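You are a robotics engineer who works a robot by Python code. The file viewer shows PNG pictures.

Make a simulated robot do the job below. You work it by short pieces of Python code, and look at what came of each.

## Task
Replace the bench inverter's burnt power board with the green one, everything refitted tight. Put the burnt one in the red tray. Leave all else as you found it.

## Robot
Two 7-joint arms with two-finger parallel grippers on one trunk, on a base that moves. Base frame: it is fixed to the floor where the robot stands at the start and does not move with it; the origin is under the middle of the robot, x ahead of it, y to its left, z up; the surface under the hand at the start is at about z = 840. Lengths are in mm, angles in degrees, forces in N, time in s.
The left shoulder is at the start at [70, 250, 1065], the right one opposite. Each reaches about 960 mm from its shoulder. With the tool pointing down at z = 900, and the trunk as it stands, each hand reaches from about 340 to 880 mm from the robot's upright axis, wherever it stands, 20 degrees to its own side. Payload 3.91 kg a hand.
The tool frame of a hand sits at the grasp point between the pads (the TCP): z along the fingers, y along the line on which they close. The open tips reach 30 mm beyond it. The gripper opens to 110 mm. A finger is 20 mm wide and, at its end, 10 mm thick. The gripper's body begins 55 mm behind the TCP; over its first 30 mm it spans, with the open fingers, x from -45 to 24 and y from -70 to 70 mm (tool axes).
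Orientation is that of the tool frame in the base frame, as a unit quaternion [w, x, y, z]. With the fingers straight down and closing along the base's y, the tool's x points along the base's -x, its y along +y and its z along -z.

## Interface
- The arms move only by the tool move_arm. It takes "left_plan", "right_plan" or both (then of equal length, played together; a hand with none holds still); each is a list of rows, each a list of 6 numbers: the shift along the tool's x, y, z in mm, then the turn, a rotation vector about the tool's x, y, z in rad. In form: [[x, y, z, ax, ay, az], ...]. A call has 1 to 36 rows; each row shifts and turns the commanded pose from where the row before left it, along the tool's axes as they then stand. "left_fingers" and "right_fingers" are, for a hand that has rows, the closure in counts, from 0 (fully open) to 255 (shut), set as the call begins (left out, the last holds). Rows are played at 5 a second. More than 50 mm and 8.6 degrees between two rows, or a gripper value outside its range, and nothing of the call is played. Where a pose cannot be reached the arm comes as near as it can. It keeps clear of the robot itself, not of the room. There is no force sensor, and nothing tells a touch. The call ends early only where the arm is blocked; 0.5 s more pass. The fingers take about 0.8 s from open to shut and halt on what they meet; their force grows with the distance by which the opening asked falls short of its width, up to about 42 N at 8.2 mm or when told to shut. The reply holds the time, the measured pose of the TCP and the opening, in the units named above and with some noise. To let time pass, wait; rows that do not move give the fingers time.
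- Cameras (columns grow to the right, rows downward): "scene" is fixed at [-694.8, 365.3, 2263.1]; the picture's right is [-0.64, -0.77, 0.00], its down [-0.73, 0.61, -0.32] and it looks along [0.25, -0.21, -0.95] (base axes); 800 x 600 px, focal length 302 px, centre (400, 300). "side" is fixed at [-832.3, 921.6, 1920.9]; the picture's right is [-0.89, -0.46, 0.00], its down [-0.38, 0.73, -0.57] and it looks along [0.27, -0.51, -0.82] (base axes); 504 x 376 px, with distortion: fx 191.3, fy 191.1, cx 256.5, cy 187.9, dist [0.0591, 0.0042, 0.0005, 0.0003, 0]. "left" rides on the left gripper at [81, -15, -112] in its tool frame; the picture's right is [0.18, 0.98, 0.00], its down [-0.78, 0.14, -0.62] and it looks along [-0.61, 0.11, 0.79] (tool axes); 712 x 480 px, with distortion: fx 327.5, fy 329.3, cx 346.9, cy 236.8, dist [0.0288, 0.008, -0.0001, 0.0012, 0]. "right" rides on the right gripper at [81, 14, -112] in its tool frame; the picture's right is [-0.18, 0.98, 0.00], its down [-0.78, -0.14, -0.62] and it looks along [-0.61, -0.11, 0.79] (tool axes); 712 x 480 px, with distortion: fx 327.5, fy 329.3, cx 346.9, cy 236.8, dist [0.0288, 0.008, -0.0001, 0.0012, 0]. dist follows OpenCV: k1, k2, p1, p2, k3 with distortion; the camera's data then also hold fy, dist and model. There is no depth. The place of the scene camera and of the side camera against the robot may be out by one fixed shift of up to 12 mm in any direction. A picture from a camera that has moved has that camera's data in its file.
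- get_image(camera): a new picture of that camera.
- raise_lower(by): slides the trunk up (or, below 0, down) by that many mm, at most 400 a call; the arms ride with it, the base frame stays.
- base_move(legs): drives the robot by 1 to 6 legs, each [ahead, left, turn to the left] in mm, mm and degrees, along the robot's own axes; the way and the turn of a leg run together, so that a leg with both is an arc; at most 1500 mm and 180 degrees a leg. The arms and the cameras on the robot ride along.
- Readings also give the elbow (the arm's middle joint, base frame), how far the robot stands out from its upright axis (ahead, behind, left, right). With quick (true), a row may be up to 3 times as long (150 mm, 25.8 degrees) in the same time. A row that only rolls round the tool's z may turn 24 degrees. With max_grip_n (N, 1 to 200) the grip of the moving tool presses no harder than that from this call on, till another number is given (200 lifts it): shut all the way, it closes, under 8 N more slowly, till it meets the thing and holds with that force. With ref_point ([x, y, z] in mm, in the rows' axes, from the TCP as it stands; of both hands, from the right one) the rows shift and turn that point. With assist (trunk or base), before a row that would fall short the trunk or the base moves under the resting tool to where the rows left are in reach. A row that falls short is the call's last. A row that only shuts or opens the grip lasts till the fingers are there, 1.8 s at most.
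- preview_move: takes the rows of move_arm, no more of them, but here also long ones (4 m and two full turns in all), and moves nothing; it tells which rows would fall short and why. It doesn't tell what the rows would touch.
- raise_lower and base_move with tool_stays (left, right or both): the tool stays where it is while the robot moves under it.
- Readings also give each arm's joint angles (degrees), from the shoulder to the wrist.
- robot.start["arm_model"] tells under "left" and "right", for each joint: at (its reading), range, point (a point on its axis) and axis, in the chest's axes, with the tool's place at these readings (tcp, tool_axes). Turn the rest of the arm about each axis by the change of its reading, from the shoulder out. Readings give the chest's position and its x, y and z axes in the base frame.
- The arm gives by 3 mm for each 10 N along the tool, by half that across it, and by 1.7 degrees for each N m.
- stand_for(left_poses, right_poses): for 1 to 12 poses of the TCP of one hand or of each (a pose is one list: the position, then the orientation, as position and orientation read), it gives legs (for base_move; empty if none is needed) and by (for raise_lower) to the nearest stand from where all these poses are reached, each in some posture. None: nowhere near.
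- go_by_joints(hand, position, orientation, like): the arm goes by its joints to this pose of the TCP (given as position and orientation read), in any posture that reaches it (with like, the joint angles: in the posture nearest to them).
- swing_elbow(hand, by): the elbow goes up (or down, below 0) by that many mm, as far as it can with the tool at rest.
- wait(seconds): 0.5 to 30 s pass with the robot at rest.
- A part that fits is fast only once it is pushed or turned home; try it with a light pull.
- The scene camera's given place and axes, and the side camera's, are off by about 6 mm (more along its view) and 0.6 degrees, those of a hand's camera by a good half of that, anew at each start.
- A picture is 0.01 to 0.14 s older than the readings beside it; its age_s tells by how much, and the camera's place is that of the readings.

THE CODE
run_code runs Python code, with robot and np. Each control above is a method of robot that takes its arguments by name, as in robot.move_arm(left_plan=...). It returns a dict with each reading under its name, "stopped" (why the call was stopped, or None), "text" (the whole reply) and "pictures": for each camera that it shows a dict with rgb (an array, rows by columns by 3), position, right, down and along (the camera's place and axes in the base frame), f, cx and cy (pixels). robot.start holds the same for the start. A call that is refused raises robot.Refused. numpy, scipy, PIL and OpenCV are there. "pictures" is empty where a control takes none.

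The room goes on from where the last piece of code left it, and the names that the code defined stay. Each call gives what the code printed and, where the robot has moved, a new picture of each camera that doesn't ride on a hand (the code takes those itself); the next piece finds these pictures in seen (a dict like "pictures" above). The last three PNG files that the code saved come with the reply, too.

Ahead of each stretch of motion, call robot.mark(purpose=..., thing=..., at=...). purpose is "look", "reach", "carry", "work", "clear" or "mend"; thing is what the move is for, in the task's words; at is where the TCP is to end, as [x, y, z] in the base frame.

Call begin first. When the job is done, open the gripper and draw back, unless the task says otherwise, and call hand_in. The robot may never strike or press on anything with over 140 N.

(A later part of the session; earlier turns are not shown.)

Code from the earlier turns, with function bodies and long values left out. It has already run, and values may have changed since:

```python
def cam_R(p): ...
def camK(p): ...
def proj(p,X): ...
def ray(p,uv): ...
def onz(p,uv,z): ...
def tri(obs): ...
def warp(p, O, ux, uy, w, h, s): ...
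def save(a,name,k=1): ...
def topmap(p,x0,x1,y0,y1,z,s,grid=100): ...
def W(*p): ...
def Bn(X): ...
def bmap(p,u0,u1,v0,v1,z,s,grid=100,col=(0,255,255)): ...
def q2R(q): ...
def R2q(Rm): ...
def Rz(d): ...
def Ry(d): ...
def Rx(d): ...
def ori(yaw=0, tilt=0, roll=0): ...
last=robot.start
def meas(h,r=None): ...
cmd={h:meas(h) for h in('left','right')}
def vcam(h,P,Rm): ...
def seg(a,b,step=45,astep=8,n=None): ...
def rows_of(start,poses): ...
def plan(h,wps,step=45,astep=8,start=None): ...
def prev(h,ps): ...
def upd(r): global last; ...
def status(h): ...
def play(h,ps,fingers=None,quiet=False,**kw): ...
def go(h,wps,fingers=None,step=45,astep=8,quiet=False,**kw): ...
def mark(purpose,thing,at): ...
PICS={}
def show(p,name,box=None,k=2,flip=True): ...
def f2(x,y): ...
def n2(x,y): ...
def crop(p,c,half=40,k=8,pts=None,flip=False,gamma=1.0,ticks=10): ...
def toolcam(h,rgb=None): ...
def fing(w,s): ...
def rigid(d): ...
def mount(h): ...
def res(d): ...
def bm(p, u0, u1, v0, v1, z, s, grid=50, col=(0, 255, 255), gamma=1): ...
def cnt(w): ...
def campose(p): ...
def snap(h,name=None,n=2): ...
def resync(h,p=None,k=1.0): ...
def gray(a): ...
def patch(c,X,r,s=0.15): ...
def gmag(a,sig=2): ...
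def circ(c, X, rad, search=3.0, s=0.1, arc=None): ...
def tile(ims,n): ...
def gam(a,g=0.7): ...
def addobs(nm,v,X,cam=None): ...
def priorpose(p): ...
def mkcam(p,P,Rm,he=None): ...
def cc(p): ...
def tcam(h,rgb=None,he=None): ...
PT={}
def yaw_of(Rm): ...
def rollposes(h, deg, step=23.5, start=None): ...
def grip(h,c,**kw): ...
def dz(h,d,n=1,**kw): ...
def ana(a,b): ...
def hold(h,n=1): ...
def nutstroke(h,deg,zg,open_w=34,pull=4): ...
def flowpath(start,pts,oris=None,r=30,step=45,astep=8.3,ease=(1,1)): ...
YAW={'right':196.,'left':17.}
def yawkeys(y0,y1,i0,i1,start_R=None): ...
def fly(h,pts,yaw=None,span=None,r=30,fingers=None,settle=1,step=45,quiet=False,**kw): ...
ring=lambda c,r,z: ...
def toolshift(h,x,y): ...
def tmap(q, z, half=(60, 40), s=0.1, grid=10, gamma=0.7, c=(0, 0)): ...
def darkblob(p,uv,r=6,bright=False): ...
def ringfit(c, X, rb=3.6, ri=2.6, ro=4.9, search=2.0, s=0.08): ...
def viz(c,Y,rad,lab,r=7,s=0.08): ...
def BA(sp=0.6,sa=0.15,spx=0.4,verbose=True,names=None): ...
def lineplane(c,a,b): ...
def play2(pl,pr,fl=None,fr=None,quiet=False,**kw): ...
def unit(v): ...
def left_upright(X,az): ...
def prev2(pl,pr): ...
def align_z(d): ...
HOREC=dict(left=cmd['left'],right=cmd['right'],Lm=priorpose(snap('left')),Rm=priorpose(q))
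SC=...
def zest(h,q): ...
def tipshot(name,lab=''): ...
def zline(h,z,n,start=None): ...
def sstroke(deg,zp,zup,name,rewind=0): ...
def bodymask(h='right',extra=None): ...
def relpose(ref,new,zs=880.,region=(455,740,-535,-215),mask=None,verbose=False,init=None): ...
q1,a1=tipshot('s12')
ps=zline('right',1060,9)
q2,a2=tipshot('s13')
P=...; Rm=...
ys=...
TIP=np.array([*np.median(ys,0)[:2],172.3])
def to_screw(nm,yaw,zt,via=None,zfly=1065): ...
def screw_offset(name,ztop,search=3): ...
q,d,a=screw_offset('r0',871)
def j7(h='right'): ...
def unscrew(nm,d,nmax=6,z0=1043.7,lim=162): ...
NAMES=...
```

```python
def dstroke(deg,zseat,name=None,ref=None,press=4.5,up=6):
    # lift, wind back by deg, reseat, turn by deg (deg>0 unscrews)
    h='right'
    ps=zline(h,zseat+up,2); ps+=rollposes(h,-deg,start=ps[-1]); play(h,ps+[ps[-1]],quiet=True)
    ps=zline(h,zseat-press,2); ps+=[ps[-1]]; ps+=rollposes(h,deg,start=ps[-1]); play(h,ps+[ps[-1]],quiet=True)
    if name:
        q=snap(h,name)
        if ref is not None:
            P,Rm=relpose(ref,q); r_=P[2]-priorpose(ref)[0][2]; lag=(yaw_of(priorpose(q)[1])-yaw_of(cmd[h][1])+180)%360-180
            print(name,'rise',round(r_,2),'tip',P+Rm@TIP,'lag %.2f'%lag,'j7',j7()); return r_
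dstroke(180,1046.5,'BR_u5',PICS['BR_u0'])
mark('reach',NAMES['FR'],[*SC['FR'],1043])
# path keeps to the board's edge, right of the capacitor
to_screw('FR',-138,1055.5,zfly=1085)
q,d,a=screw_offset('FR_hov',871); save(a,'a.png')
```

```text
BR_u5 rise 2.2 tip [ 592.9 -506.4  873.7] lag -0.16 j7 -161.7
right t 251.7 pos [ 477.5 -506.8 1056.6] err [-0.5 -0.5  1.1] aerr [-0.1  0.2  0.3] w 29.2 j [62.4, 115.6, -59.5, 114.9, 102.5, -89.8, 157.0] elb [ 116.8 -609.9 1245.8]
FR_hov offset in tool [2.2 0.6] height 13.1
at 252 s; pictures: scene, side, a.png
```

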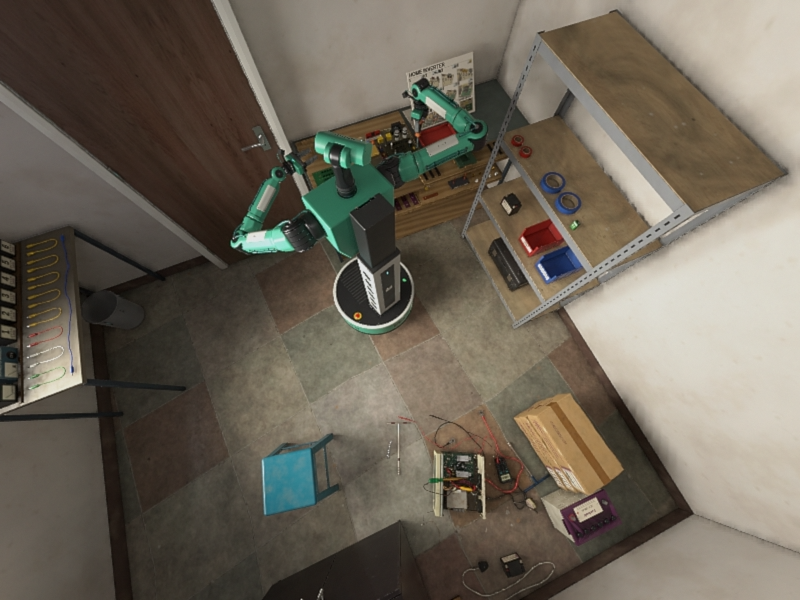

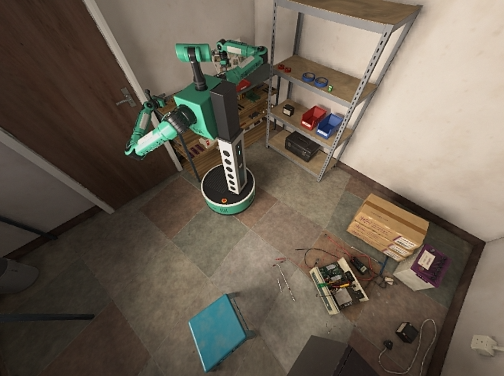

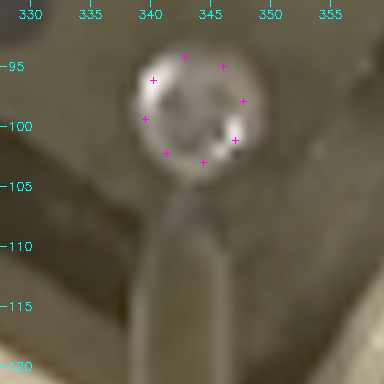

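```python
def unscrew(nm,d,z0=1043.7,lim=164):
    h='right'; P,Rm=cmd[h]; P=P+Rm@np.array([d[0]+TIP[0]/2,d[1]+TIP[1]/2,0])
    z0=z0-0.5*(priorpose(PICS[nm+'_hov'])[0][2]-cmd[h][0][2])
    mark('work',NAMES[nm],[*SC[nm],z0])
    ps=[(np.array([P[0],P[1],z0+7]),Rm)]*2; ps+=zline(h,z0-4.5,2,ps[-1]); ps+=[ps[-1]]
    deg=j7()+lim; r1=rollposes(h,70,12,start=ps[-1]); r2=rollposes(h,deg-70,start=r1[-1])
    play(h,ps+r1+r2+[r2[-1]],quiet=True); YAW[h]+=deg
    ref=snap(h,nm+'_u0'); zr=priorpose(ref)[0][2]; print('stroke 0',round(deg),'z',round(zr,1),'j7',j7())
    rise=0
    for k in range(1,5):
        r_=dstroke(270,z0+0.6*k,nm+'_u%d'%k,ref)
        if r_<rise+0.1 and k<4: print('no rise'); break
        rise=r_
    save(np.hstack([crop(PICS[nm+'_u%d'%k],(344,106),(14,14),10,gamma=0.6,ticks=5) for k in range(5) if nm+'_u%d'%k in PICS]),'a.png')
TIP=np.array([1.0,0.1,172.3])
unscrew('FR',d+[0,0.4])
```

```text
stroke 0 321 z 1044.3 j7 -161.9
FR_u1 rise 0.56 tip [ 480.5 -507.1  872.5] lag 0.20 j7 -162.3
FR_u2 rise 1.19 tip [ 480.6 -507.1  873.1] lag -0.32 j7 -162.1
FR_u3 rise 1.62 tip [ 480.6 -507.1  873.6] lag -0.21 j7 -162.2
FR_u4 rise 2.02 tip [ 480.7 -507.   874. ] lag -0.12 j7 -162.4
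at 284 s; pictures: scene, side, a.png
```

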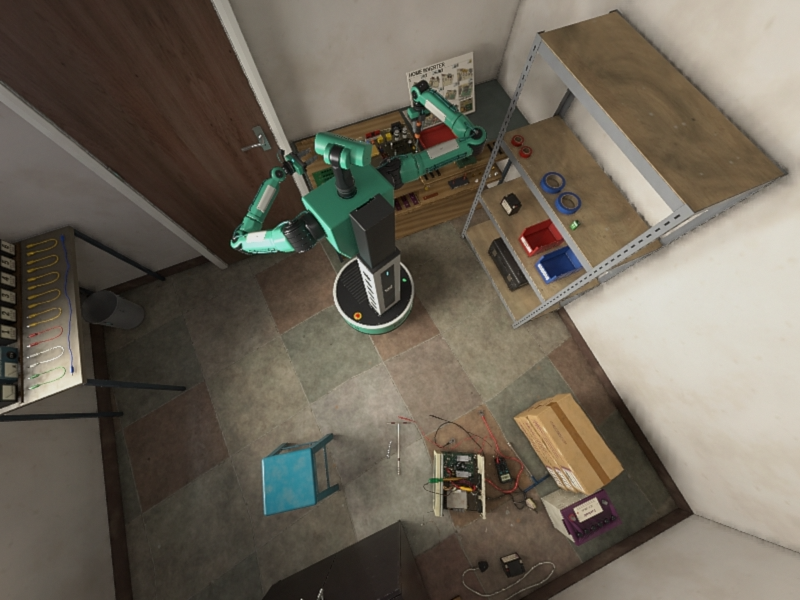

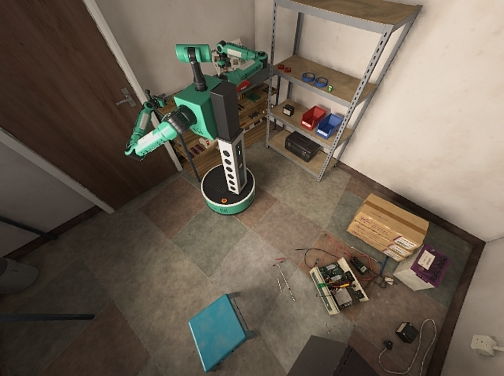

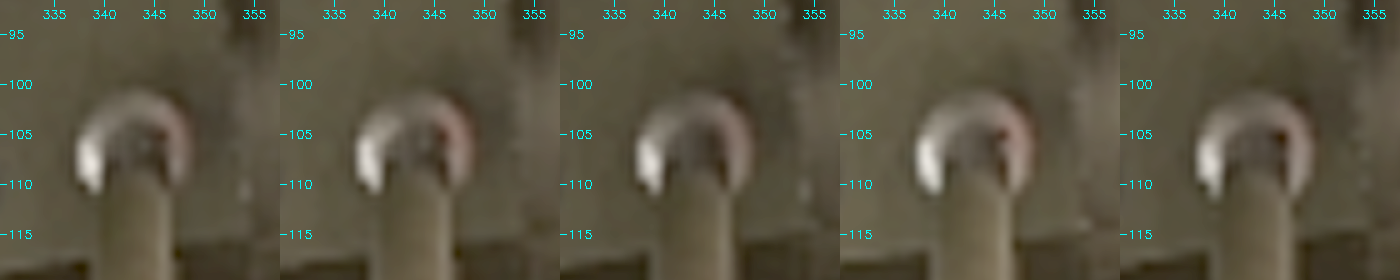

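```python
save(np.hstack([crop(PICS[n],(342,190),(52,100),4,gamma=0.7,ticks=20) for n in('s0','s13','FR_hov','FR_u4')]),'a.png')
def handle_marks(p):
    a=p['rgb'].astype(float); o=(a[...,0]-a[...,2])/(a.sum(2)+30)
    col=o[:,338:346].mean(1)
    def cross(lo,hi):
        s=col[lo:hi]; t=(s.max()+s.min())/2; i=np.where(np.diff(np.sign(s-t)))[0][0]; return lo+i+(t-s[i])/(s[i+1]-s[i])
    return round(cross(208,232),2),round(cross(150,166),2)
for n in('ho2','s0','s4','s13','r0','BR_u0','BR_u5','FR_hov','FR_u0','FR_u4'): print(n,handle_marks(PICS[n]))
print(proj(tcam('right'),[[15.5,0,-12],[15.5,0,-13],[14.5,0,-12],[12.5,0,50],[12.5,0,49],[11.5,0,50]]))
```

```text
ho2 (np.float64(217.88), np.float64(155.29))
s0 (np.float64(217.75), np.float64(157.56))
s4 (np.float64(217.8), np.float64(157.43))
s13 (np.float64(217.85), np.float64(157.48))
r0 (np.float64(217.81), np.float64(157.76))
BR_u0 (np.float64(217.81), np.float64(157.4))
BR_u5 (np.float64(217.72), np.float64(157.51))
FR_hov (np.float64(217.72), np.float64(157.89))
FR_u0 (np.float64(217.73), np.float64(157.83))
FR_u4 (np.float64(217.75), np.float64(157.53))
[[332.4 217.6]
 [332.3 219.1]
 [332.9 219.8]
 [337.3 154.9]
 [337.3 155.7]
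 [337.6 156.7]]
at 284 s; pictures: a.png
```

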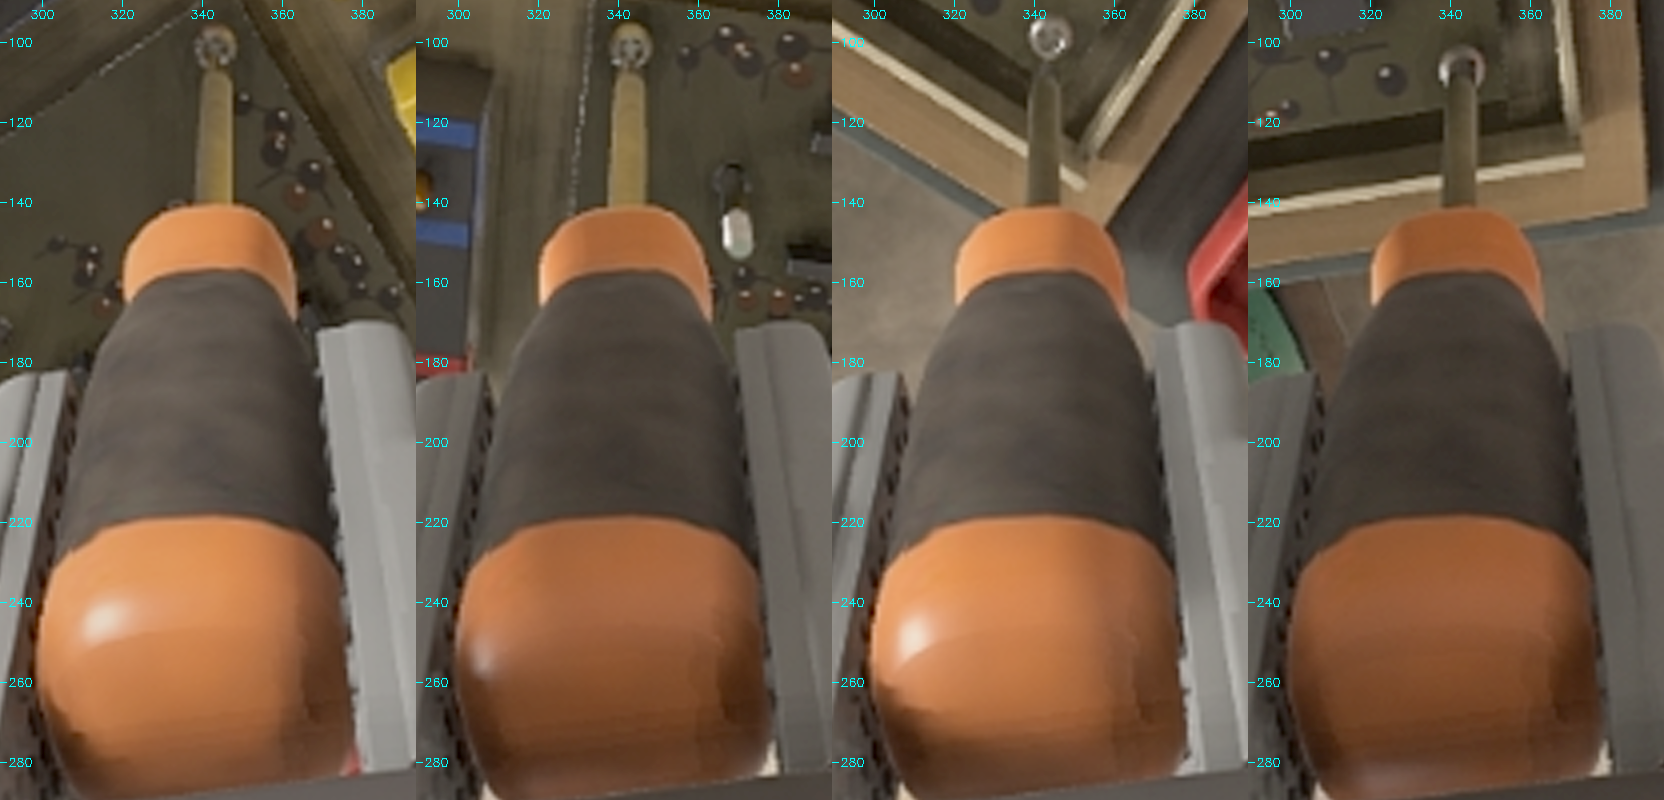

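```python
TIP=np.array([0.4,0.1,172.3])
mark('reach',NAMES['FL'],[*SC['FL'],1043])
ps=zline('right',1056,2); play('right',ps,quiet=True)
to_screw('FL',-120,1055.5,zfly=1060)
q,d,a=screw_offset('FL_hov',871); save(a,'a.png')
```

```text
right t 290.0 pos [ 478.8 -355.1 1056. ] err [ 0.2 -0.7  0.5] aerr [ 0.1 -0.3  0.2] w 29.2 j [55.1, 102.1, -43.9, 128.6, 102.5, -94.5, 166.6] elb [ 206.5 -610.8 1211.8]
FL_hov offset in tool [ 0.2 -0.5] height 13.1
at 290 s; pictures: scene, side, a.png
```

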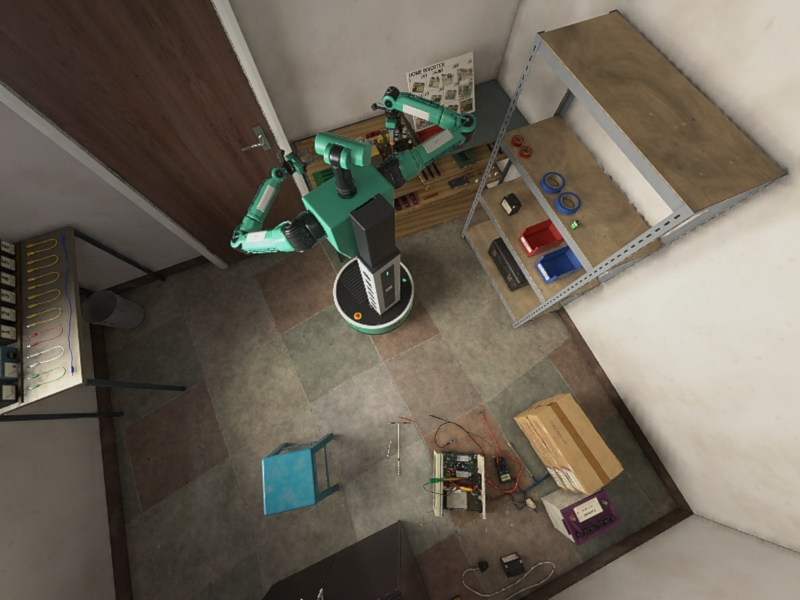

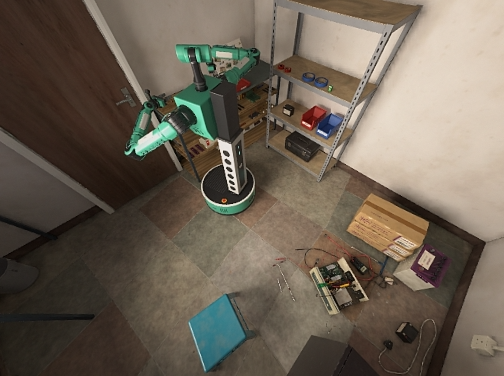

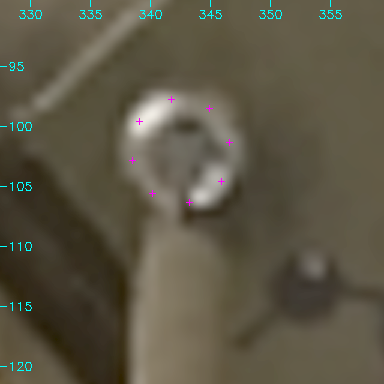

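```python
unscrew('FL',d+[0,0.3])
```

```text
stroke 0 331 z 1043.4 j7 -163.3
FL_u1 rise 0.65 tip [ 479.2 -354.1  871.8] lag 0.10 j7 -163.4
FL_u2 rise 1.3 tip [ 479.1 -354.2  872.4] lag 0.17 j7 -163.6
FL_u3 rise 1.77 tip [ 479.  -354.3  872.9] lag 0.03 j7 -163.5
FL_u4 rise 2.47 tip [ 479.3 -354.1  873.6] lag 0.06 j7 -163.4
at 322 s; pictures: scene, side, a.png
```

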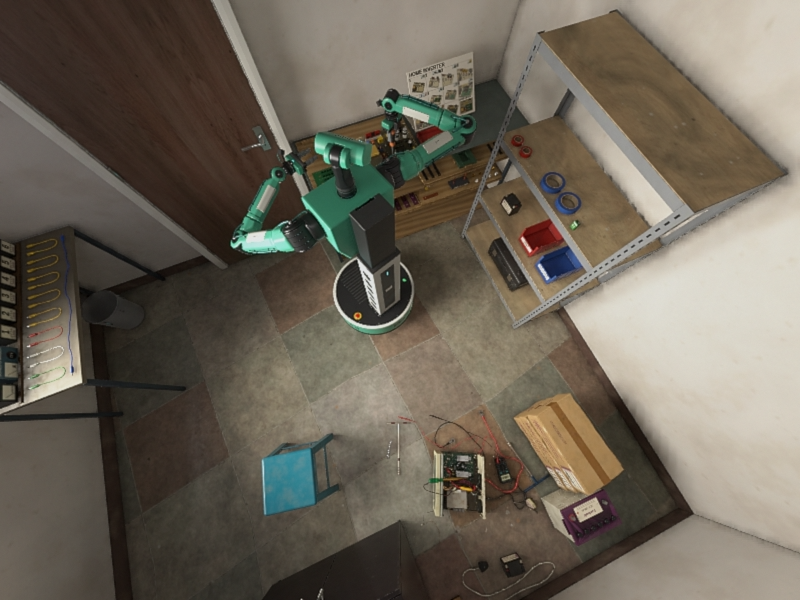

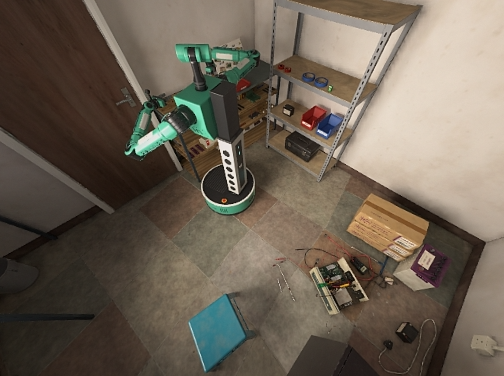

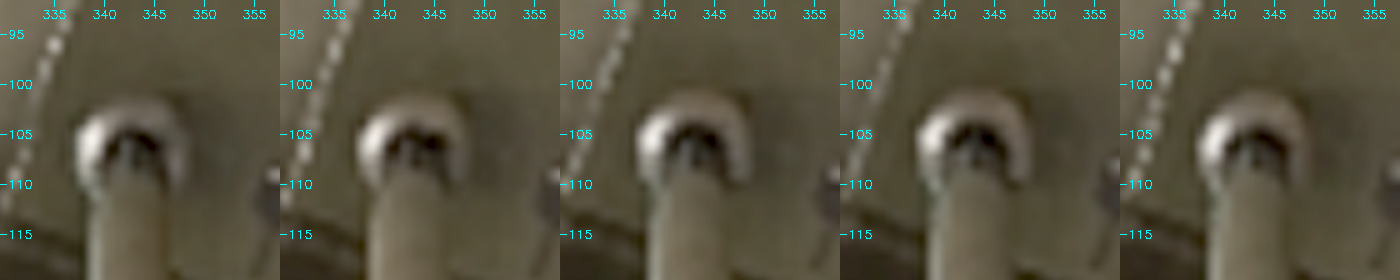

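```python
resync('left',snap('left'),0.7)
UP=np.array([0,0,58.])
PR,RR=HOREC['Rm']; PLh,RLh=HOREC['Lm']; PR=PR+UP; PLh=PLh+UP
P=cmd['right'][0]
ps=zline('right',1056,2); n0=rollposes('right',-70,start=ps[-1]); y0=YAW['right']-70
pr=ps+n0+flowpath(n0[-1],[[P[0],P[1],1122],PR],yawkeys(y0,33,0,2)[:-1]+[(2,RR)],r=40)
pl=flowpath(cmd['left'],[PLh-RLh[:,2]*60,PLh],[(1,RLh)],r=25)
pl=hold('left',len(pr)+3-len(pl))+pl; pl+=[pl[-1]]
t=prev2(pl,pr); print(len(pl),len(pr))
if t.startswith('every'):
    mark('carry','screwdriver',PR)
    play2(pl,pr); YAW['right']=33
    q=snap('right','ho3'); ql=snap('left','ho3L')
    save(np.hstack([tmap(PICS['ho0L'],20.5,(55,30),0.13,c=(0,0)),tmap(ql,20.5,(55,30),0.13,c=(0,0))]),'a.png'); show(q,'b.png',(150,60,560,300),2.5)
    Pq,Rq=priorpose(q); Pl,Rl=priorpose(ql); print('collar in left frame',Rl.T@(Pq+Rq@[0.2,0,54.2]-Pl),Rl.T@Rq@[0,0,-100])
```

```text
every row is in reach
24 20
left t 327.5 pos [ 588.7 -118.8 1068.4] err [ 1.4  0.8 -0.5] aerr [-0.   0.1 -0.2] w 50.4 j [67.6, 4.6, -75.9, 91.4, 87.3, -16.1, 160.4] elb [ 345.1  382.6 1016.3]
right t 327.5 pos [ 591.4 -139.8 1122.2] err [-1.9  0.1  0.2] aerr [-0.3 -0.1  0.4] w 29.2 j [100.2, 57.8, -79.2, 109.7, 101.2, -106.3, 37.1] elb [ 451.9 -468.5 1208.4]
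collar in left frame [ 0.7  4.2 21. ] [99.8  0.6 -7. ]
at 327 s; pictures: scene, side, a.png, b.png
```

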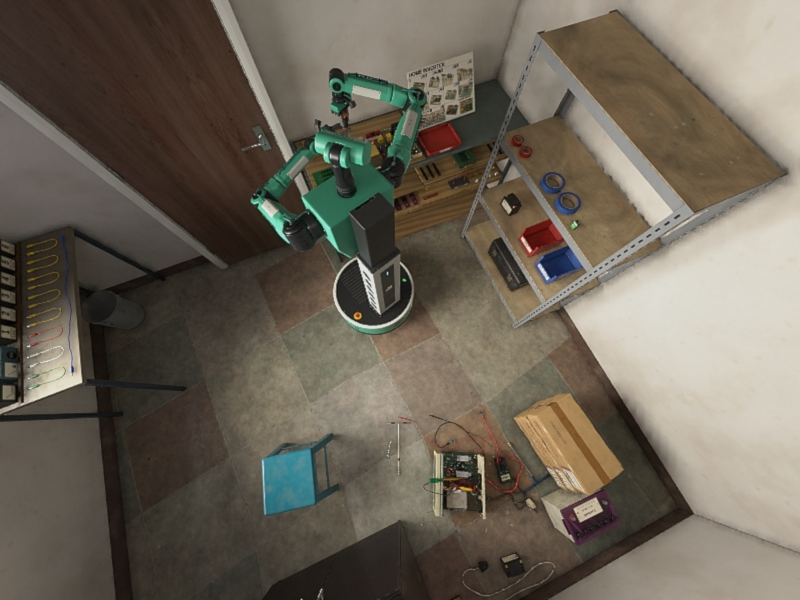

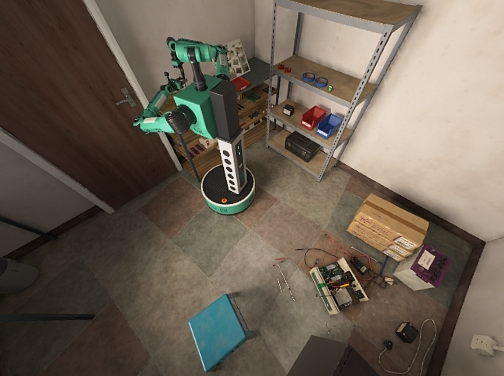

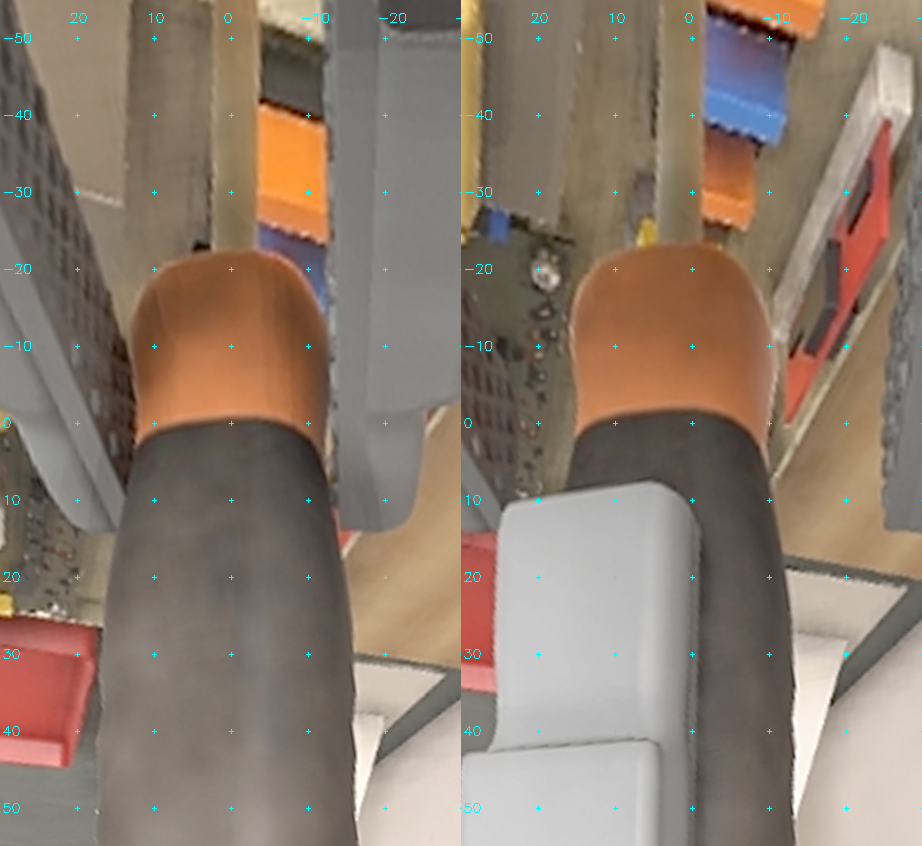

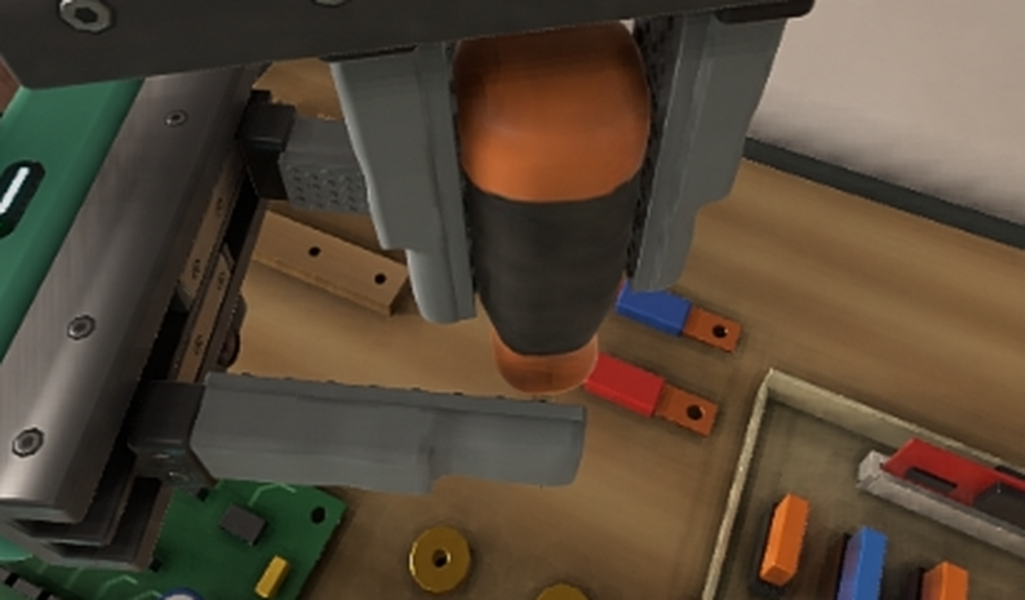

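```python
mark('reach','screwdriver',cmd['left'][0])
P,Rm=cmd['left']; play('left',[(P+Rm@[-0.8,2.3,0],Rm)],quiet=True)
grip('left',255)
ql=snap('left','ho4L')
mark('clear','screwdriver',cmd['right'][0]+[0,0,75])
grip('right',cnt(48),quiet=True)
resync('right',q,0.7)
P=cmd['right'][0]
up=flowpath(cmd['right'],[[P[0],P[1],1200]],None,ease=(1,0))
LW2=left_upright([505,215,1075],-45)
pl=hold('left',len(up))+flowpath(cmd['left'],[LW2[0]],[(1,LW2[1])])
pr=up+flowpath(up[-1],[[P[0],P[1]-15,1206],[*SC['BL'],1130],[*SC['BL'],915]],yawkeys(33,0,0,2.5),r=(6,70),ease=(0,1)); pr+=[pr[-1]]
t=prev2(pl,pr); print(len(pl),len(pr))
```

```text
left t 328.8 pos [ 585.9 -119.9 1069.1] err [0.7 0.3 1. ] aerr [ 0.1  0.1 -0.2] w 26.6 j [67.6, 4.6, -76.0, 91.6, 86.7, -16.1, 161.0] elb [ 345.3  381.2 1013.6]
every row is in reach
14 16
at 329 s; pictures: scene, side
```

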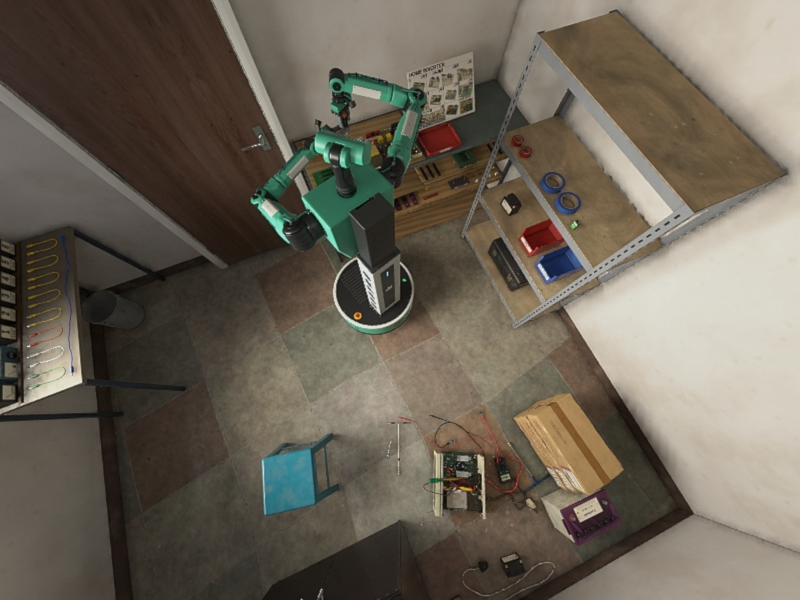

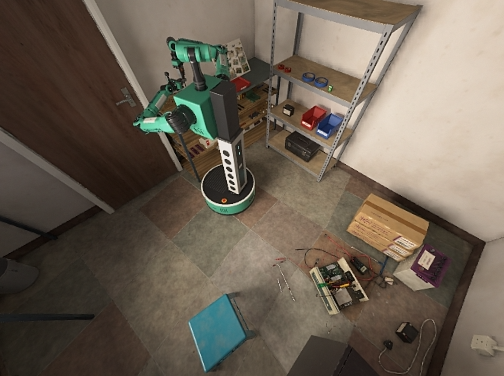

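```python
n=len(up)
play('right',pr[:n],quiet=True)
mark('reach',NAMES['BL'],[*SC['BL'],899.5])
play2(pl[n:],pr[n:],fr=cnt(17)); YAW['right']=0
def head_offset(name,ztop,search=3.5):
    q=snap('right',name,3); z=priorpose(q)[0][2]-ztop
    Y=ringfit(tcam('right',q['rgb']),np.array([0,0,z]),search=search)
    uv=proj(tcam('right'),Y+np.array([[3.6*np.cos(t),3.6*np.sin(t),0] for t in np.arange(0,6.28,0.785)]))
    print(name,'head in tool',np.round(Y,2))
    return q,Y,crop(q,(342,185),(45,40),7,uv,gamma=0.6)[::-1,::-1].copy()
q,Y,a=head_offset('pBL0',874.1); save(a,'a.png')
ql=snap('left','lw'); save(np.hstack([tmap(PICS['ho0L'],20.5,(65,30),0.2,c=(10,0)),tmap(ql,20.5,(65,30),0.2,c=(10,0))]),'b.png')
```

```text
left t 333.3 pos [ 490.2  229.9 1075.8] err [ 0.4 -0.3 -0.4] aerr [ 0.1 -0.1  0. ] w 26.6 j [24.8, 28.8, -20.0, 126.9, 70.7, -47.9, 163.8] elb [ 98.  487.7 849.6]
right t 333.3 pos [ 591.7 -354.7  913.9] err [ 0.9 -0.6 -1.1] aerr [0.2 0.1 0.1] w 16.9 j [92.8, 85.8, -101.6, 110.7, 87.1, -81.5, 42.1] elb [ 303.1 -585.6 1158.3]
pBL0 head in tool [ 0.3 -0.2 40.1]
at 333 s; pictures: scene, side, a.png, b.png
```

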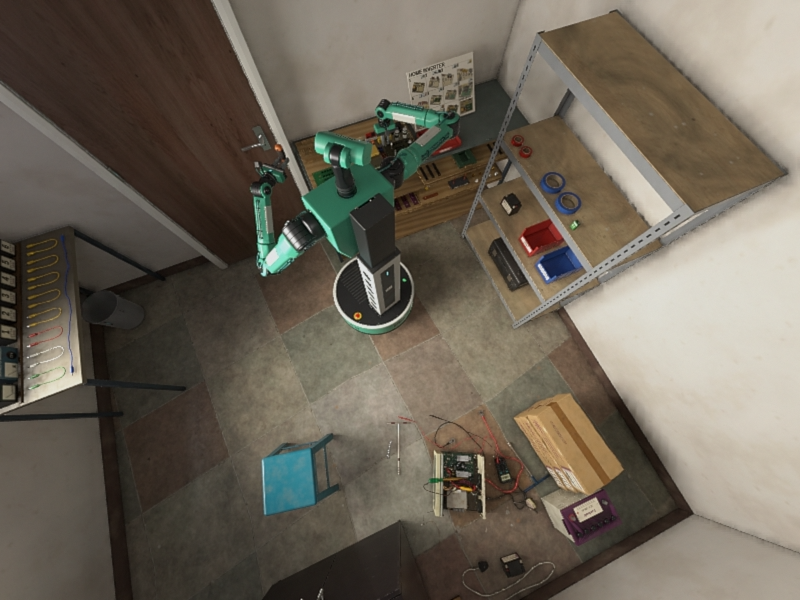

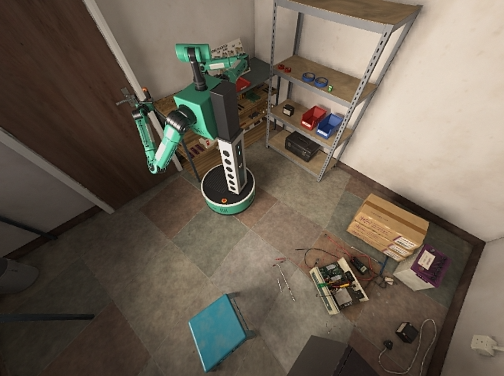

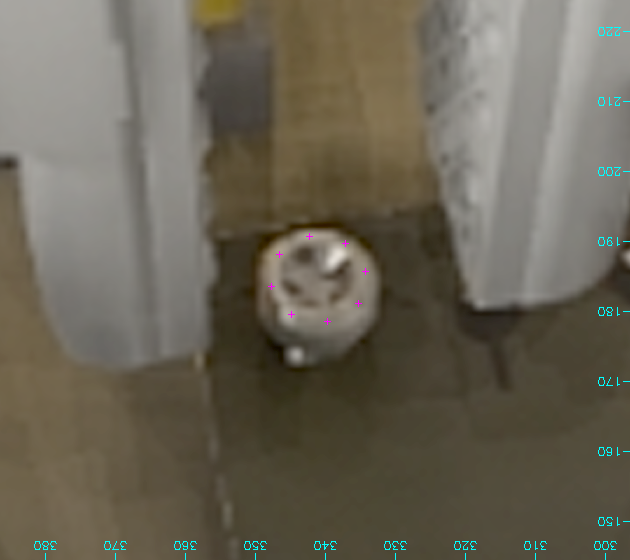

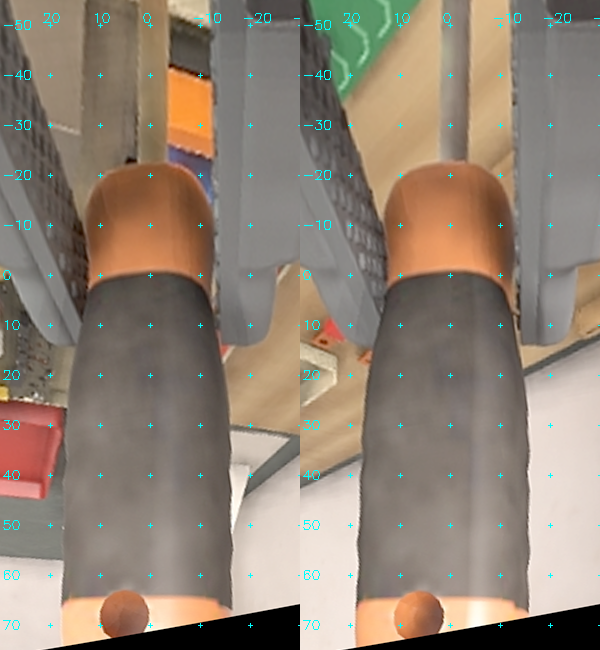

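```python
resync('right',q,0.8)
P=toolshift('right',Y[0],Y[1]); print(P)
fly('right',[[P[0],P[1],899]],yaw=0,settle=0,step=8,quiet=True)
grip('right',255,max_grip_n=22)
q1,Y1,a1=head_offset('pBL1',874.1)
mark('carry',NAMES['BL'],[676,-15,893])
ps=zline('right',903,2); play('right',ps+[ps[-1]])
q2,Y2,a2=head_offset('pBL2',874.1+4)
print(relpose(q1,q2,zs=870)[0]-priorpose(q1)[0])
save(np.hstack([a1,a2]),'a.png')
```

```text
[ 590.9 -354.6  914.4]
right t 334.9 pos [ 589.7 -354.1  898.3] err [-1.2  0.6 -0.7] aerr [ 0.1  0.  -0. ] w 7.9 j [91.1, 85.5, -102.3, 110.3, 86.1, -79.4, 42.3] elb [ 306.3 -583.8 1157.8]
pBL1 head in tool [-0.2  0.4 24.8]
right t 335.8 pos [ 591.6 -353.1  903. ] err [0.7 1.5 0. ] aerr [ 0.  -0.1 -0. ] w 7.8 j [91.3, 85.6, -101.9, 110.6, 86.2, -79.9, 42.4] elb [ 306.3 -583.8 1157.8]
pBL2 head in tool [-0.3  0.8 25. ]
[-0.3  0.6  3.8]
at 336 s; pictures: scene, side, a.png
```

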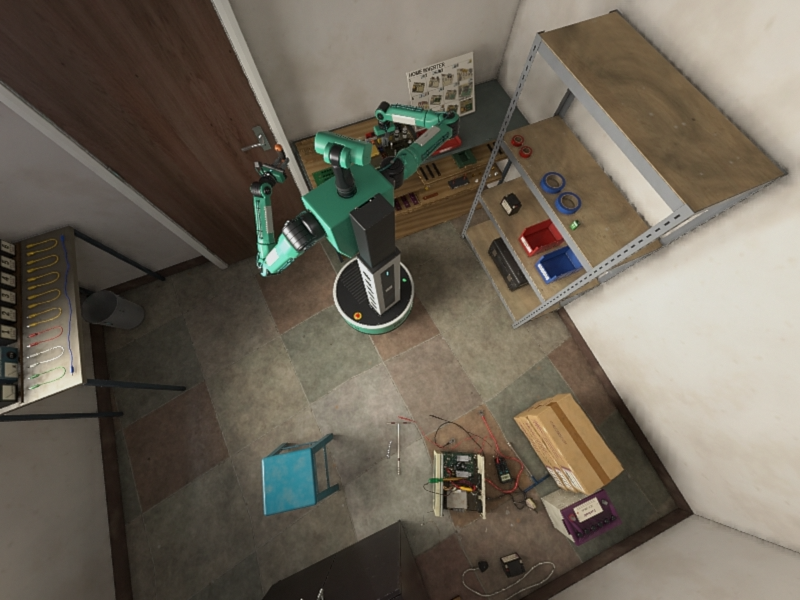

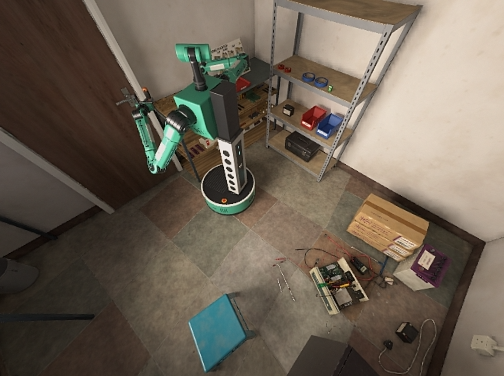

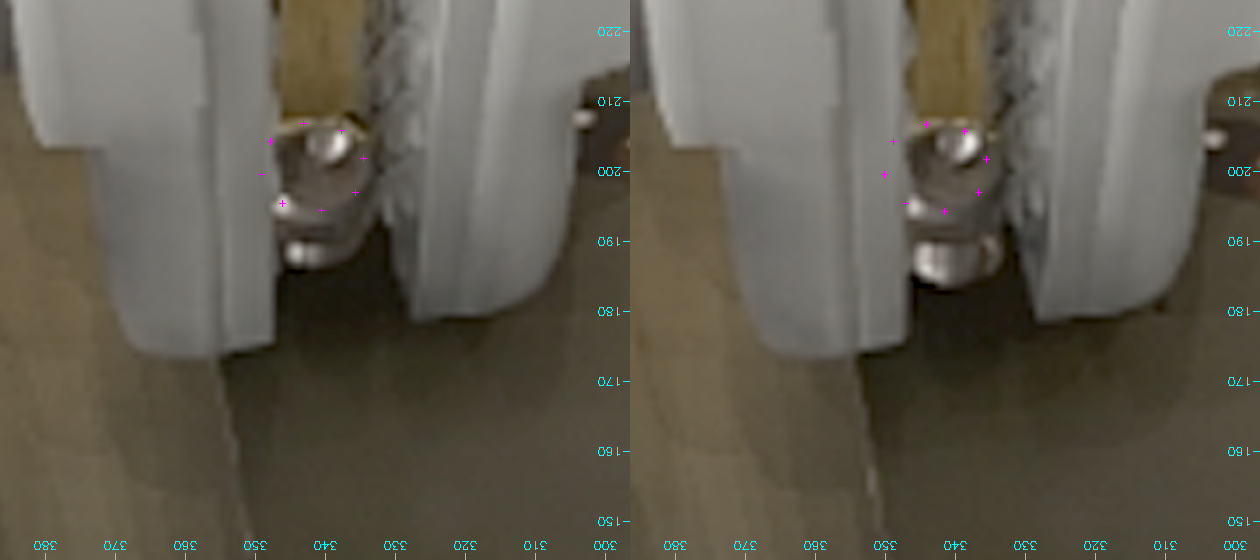

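```python
HH={k:PT[k][:2].copy() for k in('H1','H2','H3','H4')}
P=cmd['right'][0]
fly('right',[[P[0],P[1],975],[*HH['H4'],975],[*HH['H4'],912]],yaw=0,r=30)
q=snap('right','h4a',3)
def hole_offset(q,ztop,rad=2.7,search=3,c=(0,0)):
    z=priorpose(q)[0][2]-ztop; Y,rr=circ(tcam(q['hand'],q['rgb']),np.array([c[0],c[1],z]),rad,search,0.05); print('hole in tool',np.round(Y,2),round(rr,2)); return Y,rr
Y,rr=hole_offset(q,861.5)
tc=tcam('right'); uv=proj(tc,Y+np.array([[rr*np.cos(t),rr*np.sin(t),0] for t in np.arange(0,6.28,0.785)]))
save(crop(q,(342,190),(30,32),14,list(uv)+list(proj(tc,[[0,0,z] for z in(25,30,35,40)])),gamma=0.6)[::-1,::-1].copy(),'a.png')
```

```text
right t 339.5 pos [676.6 -15.4 912.8] err [ 0.2 -0.2  0.8] aerr [ 0.  -0.1 -0. ] w 7.8 j [92.5, 38.4, -102.4, 90.0, 91.8, -79.0, 68.3] elb [ 517.9 -345.4 1172.4]
hole in tool [-0.1 -0.5 50.8] 2.85
at 340 s; pictures: scene, side, a.png
```

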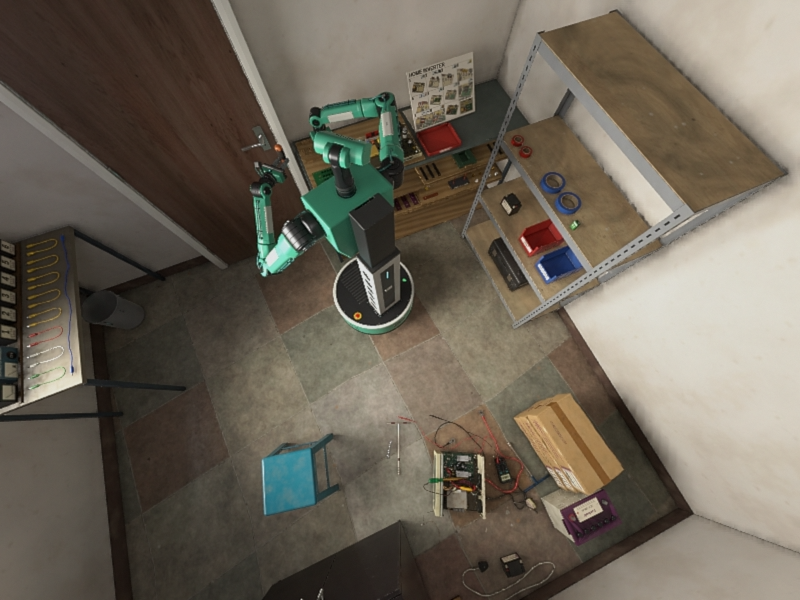

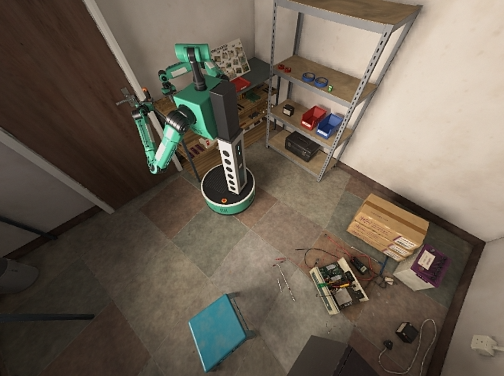

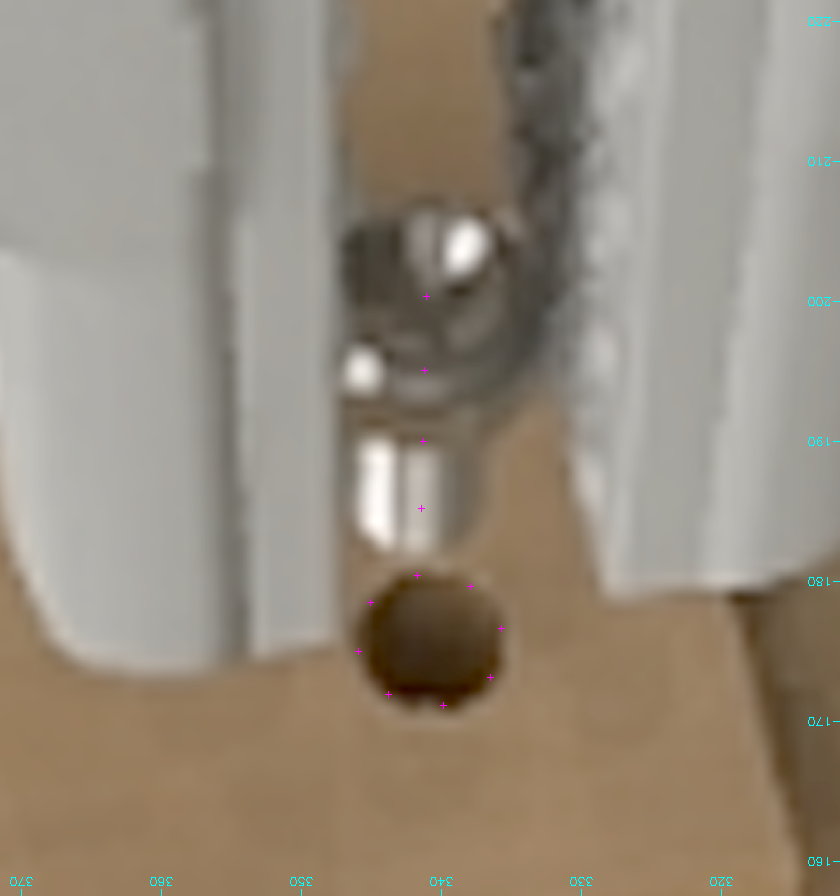

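```python
resync('right',q,0.8)
P=toolshift('right',Y[0],Y[1]-0.15)
Rm=cmd['right'][1]
play('right',[(np.array([P[0],P[1],z]),Rm) for z in(907,903,901,899.5,898,898)])
q1=snap('right','h4b',3); print(relpose(q,q1,zs=855,region=(430,860,-220,140))[0]-priorpose(q)[0])
save(crop(q1,(342,190),(30,32),10,gamma=0.6)[::-1,::-1].copy(),'a.png')
```

```text
right t 341.1 pos [676.5 -15.4 898.2] err [-0.   0.4  0.2] aerr [ 0. -0. -0.] w 7.8 j [91.3, 38.3, -102.6, 89.7, 90.9, -78.0, 68.3] elb [ 520.1 -345.  1166.7]
[  0.3  -1.3 -14. ]
at 341 s; pictures: scene, side, a.png
```

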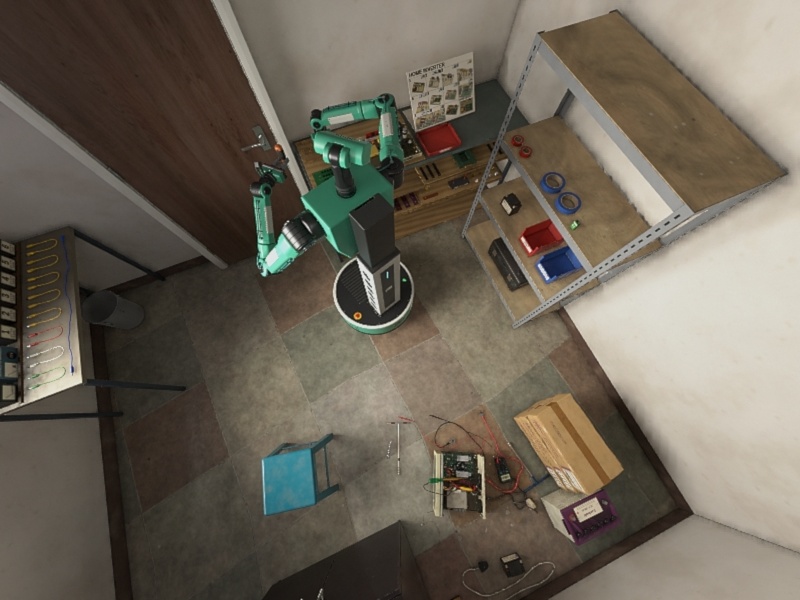

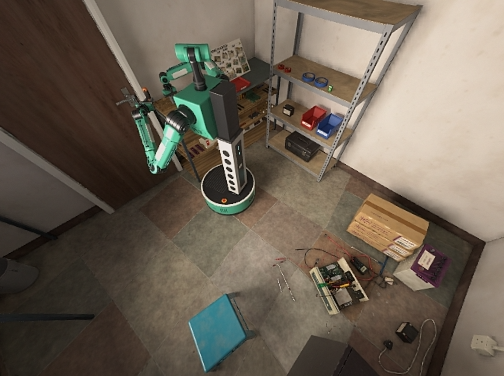

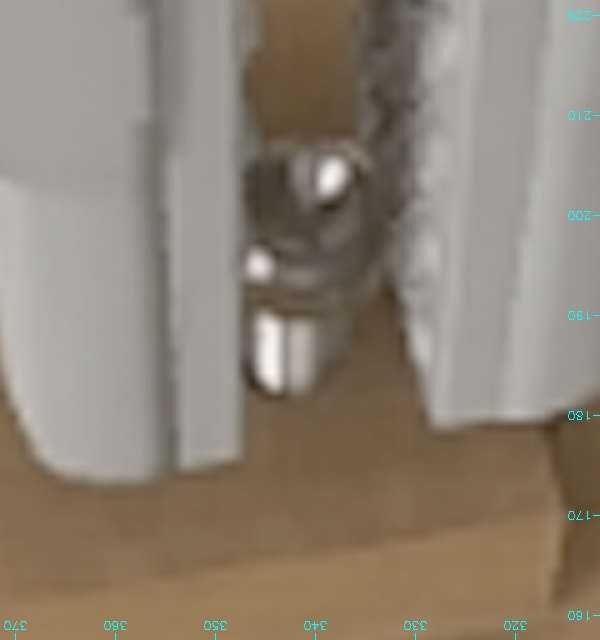

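```python
ps=zline('right',892.6,2); play('right',ps)
mark('clear',NAMES['BL'],cmd['right'][0])
grip('right',cnt(16),quiet=True)
q=snap('right','h4c',2); a0=crop(q,(342,185),(45,40),7,gamma=0.6)[::-1,::-1].copy()
mark('reach',NAMES['FL'],[*SC['FL'],899])
P=cmd['right'][0]
fly('right',[[P[0],P[1],970],[*SC['FL'],970],[*SC['FL'],914]],yaw=0,r=30)
q,Y,a=head_offset('pFL0',874.0); save(np.hstack([a0,a]),'a.png')
```

```text
right t 341.8 pos [676.4 -15.  893.1] err [-0.1  0.8  0.5] aerr [ 0. -0. -0.] w 7.8 j [90.8, 38.1, -102.7, 89.6, 90.5, -77.6, 68.4] elb [ 519.1 -348.2 1161.5]
right t 346.2 pos [ 477.8 -353.   913.5] err [-1.1  1.1 -0.5] aerr [-0. -0. -0.] w 15.5 j [95.5, 99.2, -104.9, 129.6, 83.1, -83.2, 48.0] elb [ 213.6 -611.6 1150.1]
pFL0 head in tool [-0.7 -0.5 39.6]
at 346 s; pictures: scene, side, a.png
```

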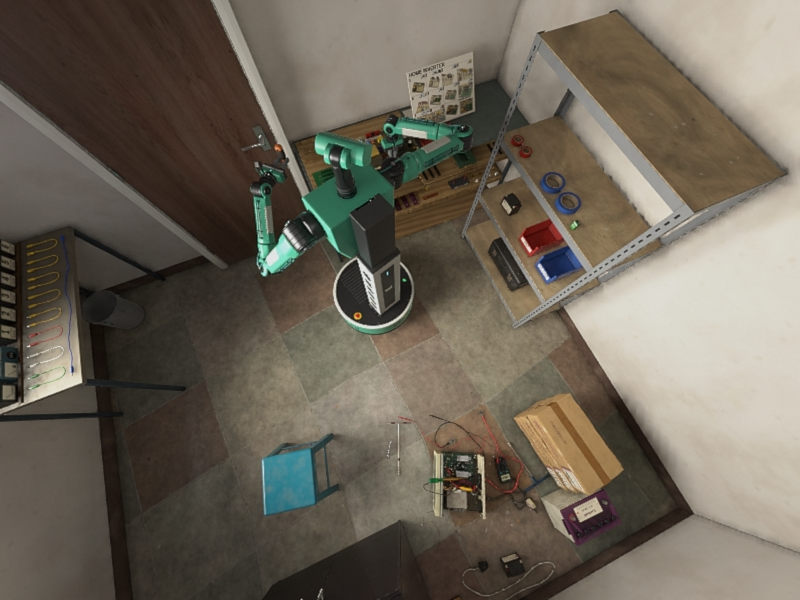

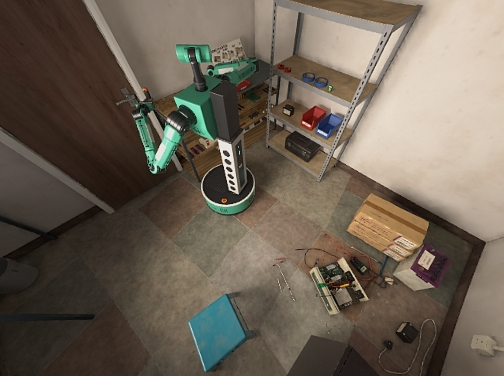

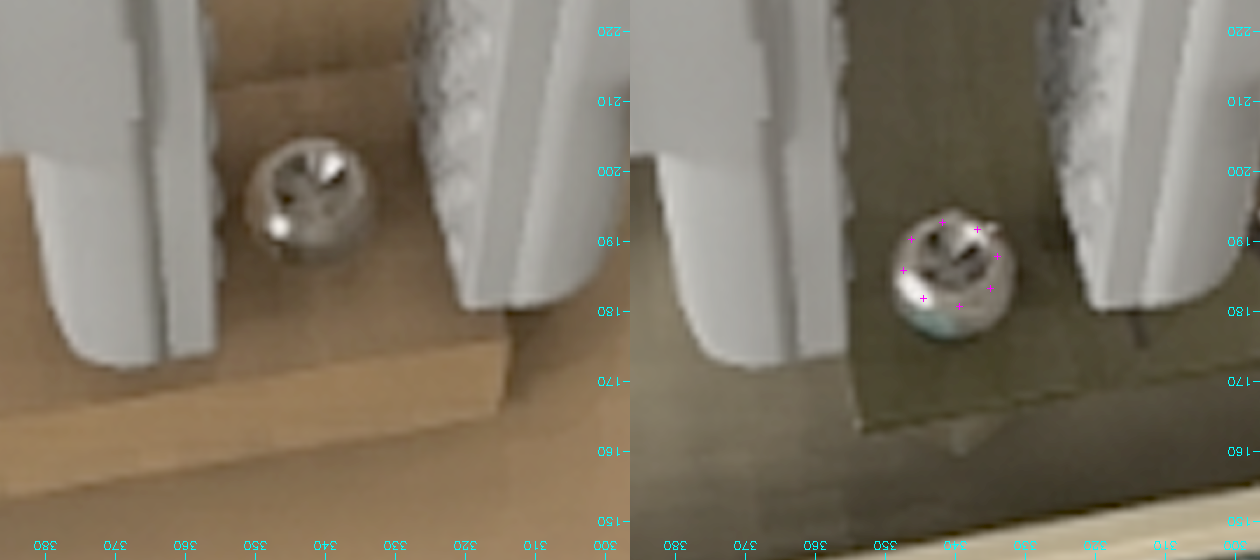

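```python
def pick_screw(nm,q,Y,twist=94,zg=899.2):
    h='right'; resync(h,q,0.8); P=toolshift(h,Y[0],Y[1])
    fly(h,[[P[0],P[1],zg]],yaw=YAW[h],settle=0,step=8,quiet=True)
    grip(h,255,max_grip_n=22,quiet=True)
    mark('work',NAMES[nm],cmd[h][0])
    ps=rollposes(h,twist); play(h,ps+[ps[-1]]); YAW[h]+=twist
    q1=snap(h,'p'+nm+'1',2)
    ps=zline(h,zg+4,2); play(h,ps+[ps[-1]],quiet=True)
    q2=snap(h,'p'+nm+'2',2); up=(relpose(q1,q2,zs=870)[0]-priorpose(q1)[0])[2]
    print('lifted',round(up,2),'w',last['right_gripper_width'])
    return up,np.hstack([crop(x,(342,190),(30,32),7,gamma=0.6)[::-1,::-1] for x in(q1,q2)])
up,a=pick_screw('FL',q,Y); save(a,'a.png')
```

```text
right t 348.9 pos [ 478.1 -353.5  899.3] err [-0.4 -0.   0.1] aerr [-0.3  0.  -0.1] w 8.3 j [91.2, 98.4, -103.7, 129.0, 81.6, -80.5, -45.6] elb [ 220.5 -609.6 1155.2]
lifted 3.94 w 8.3
at 350 s; pictures: scene, side, a.png
```

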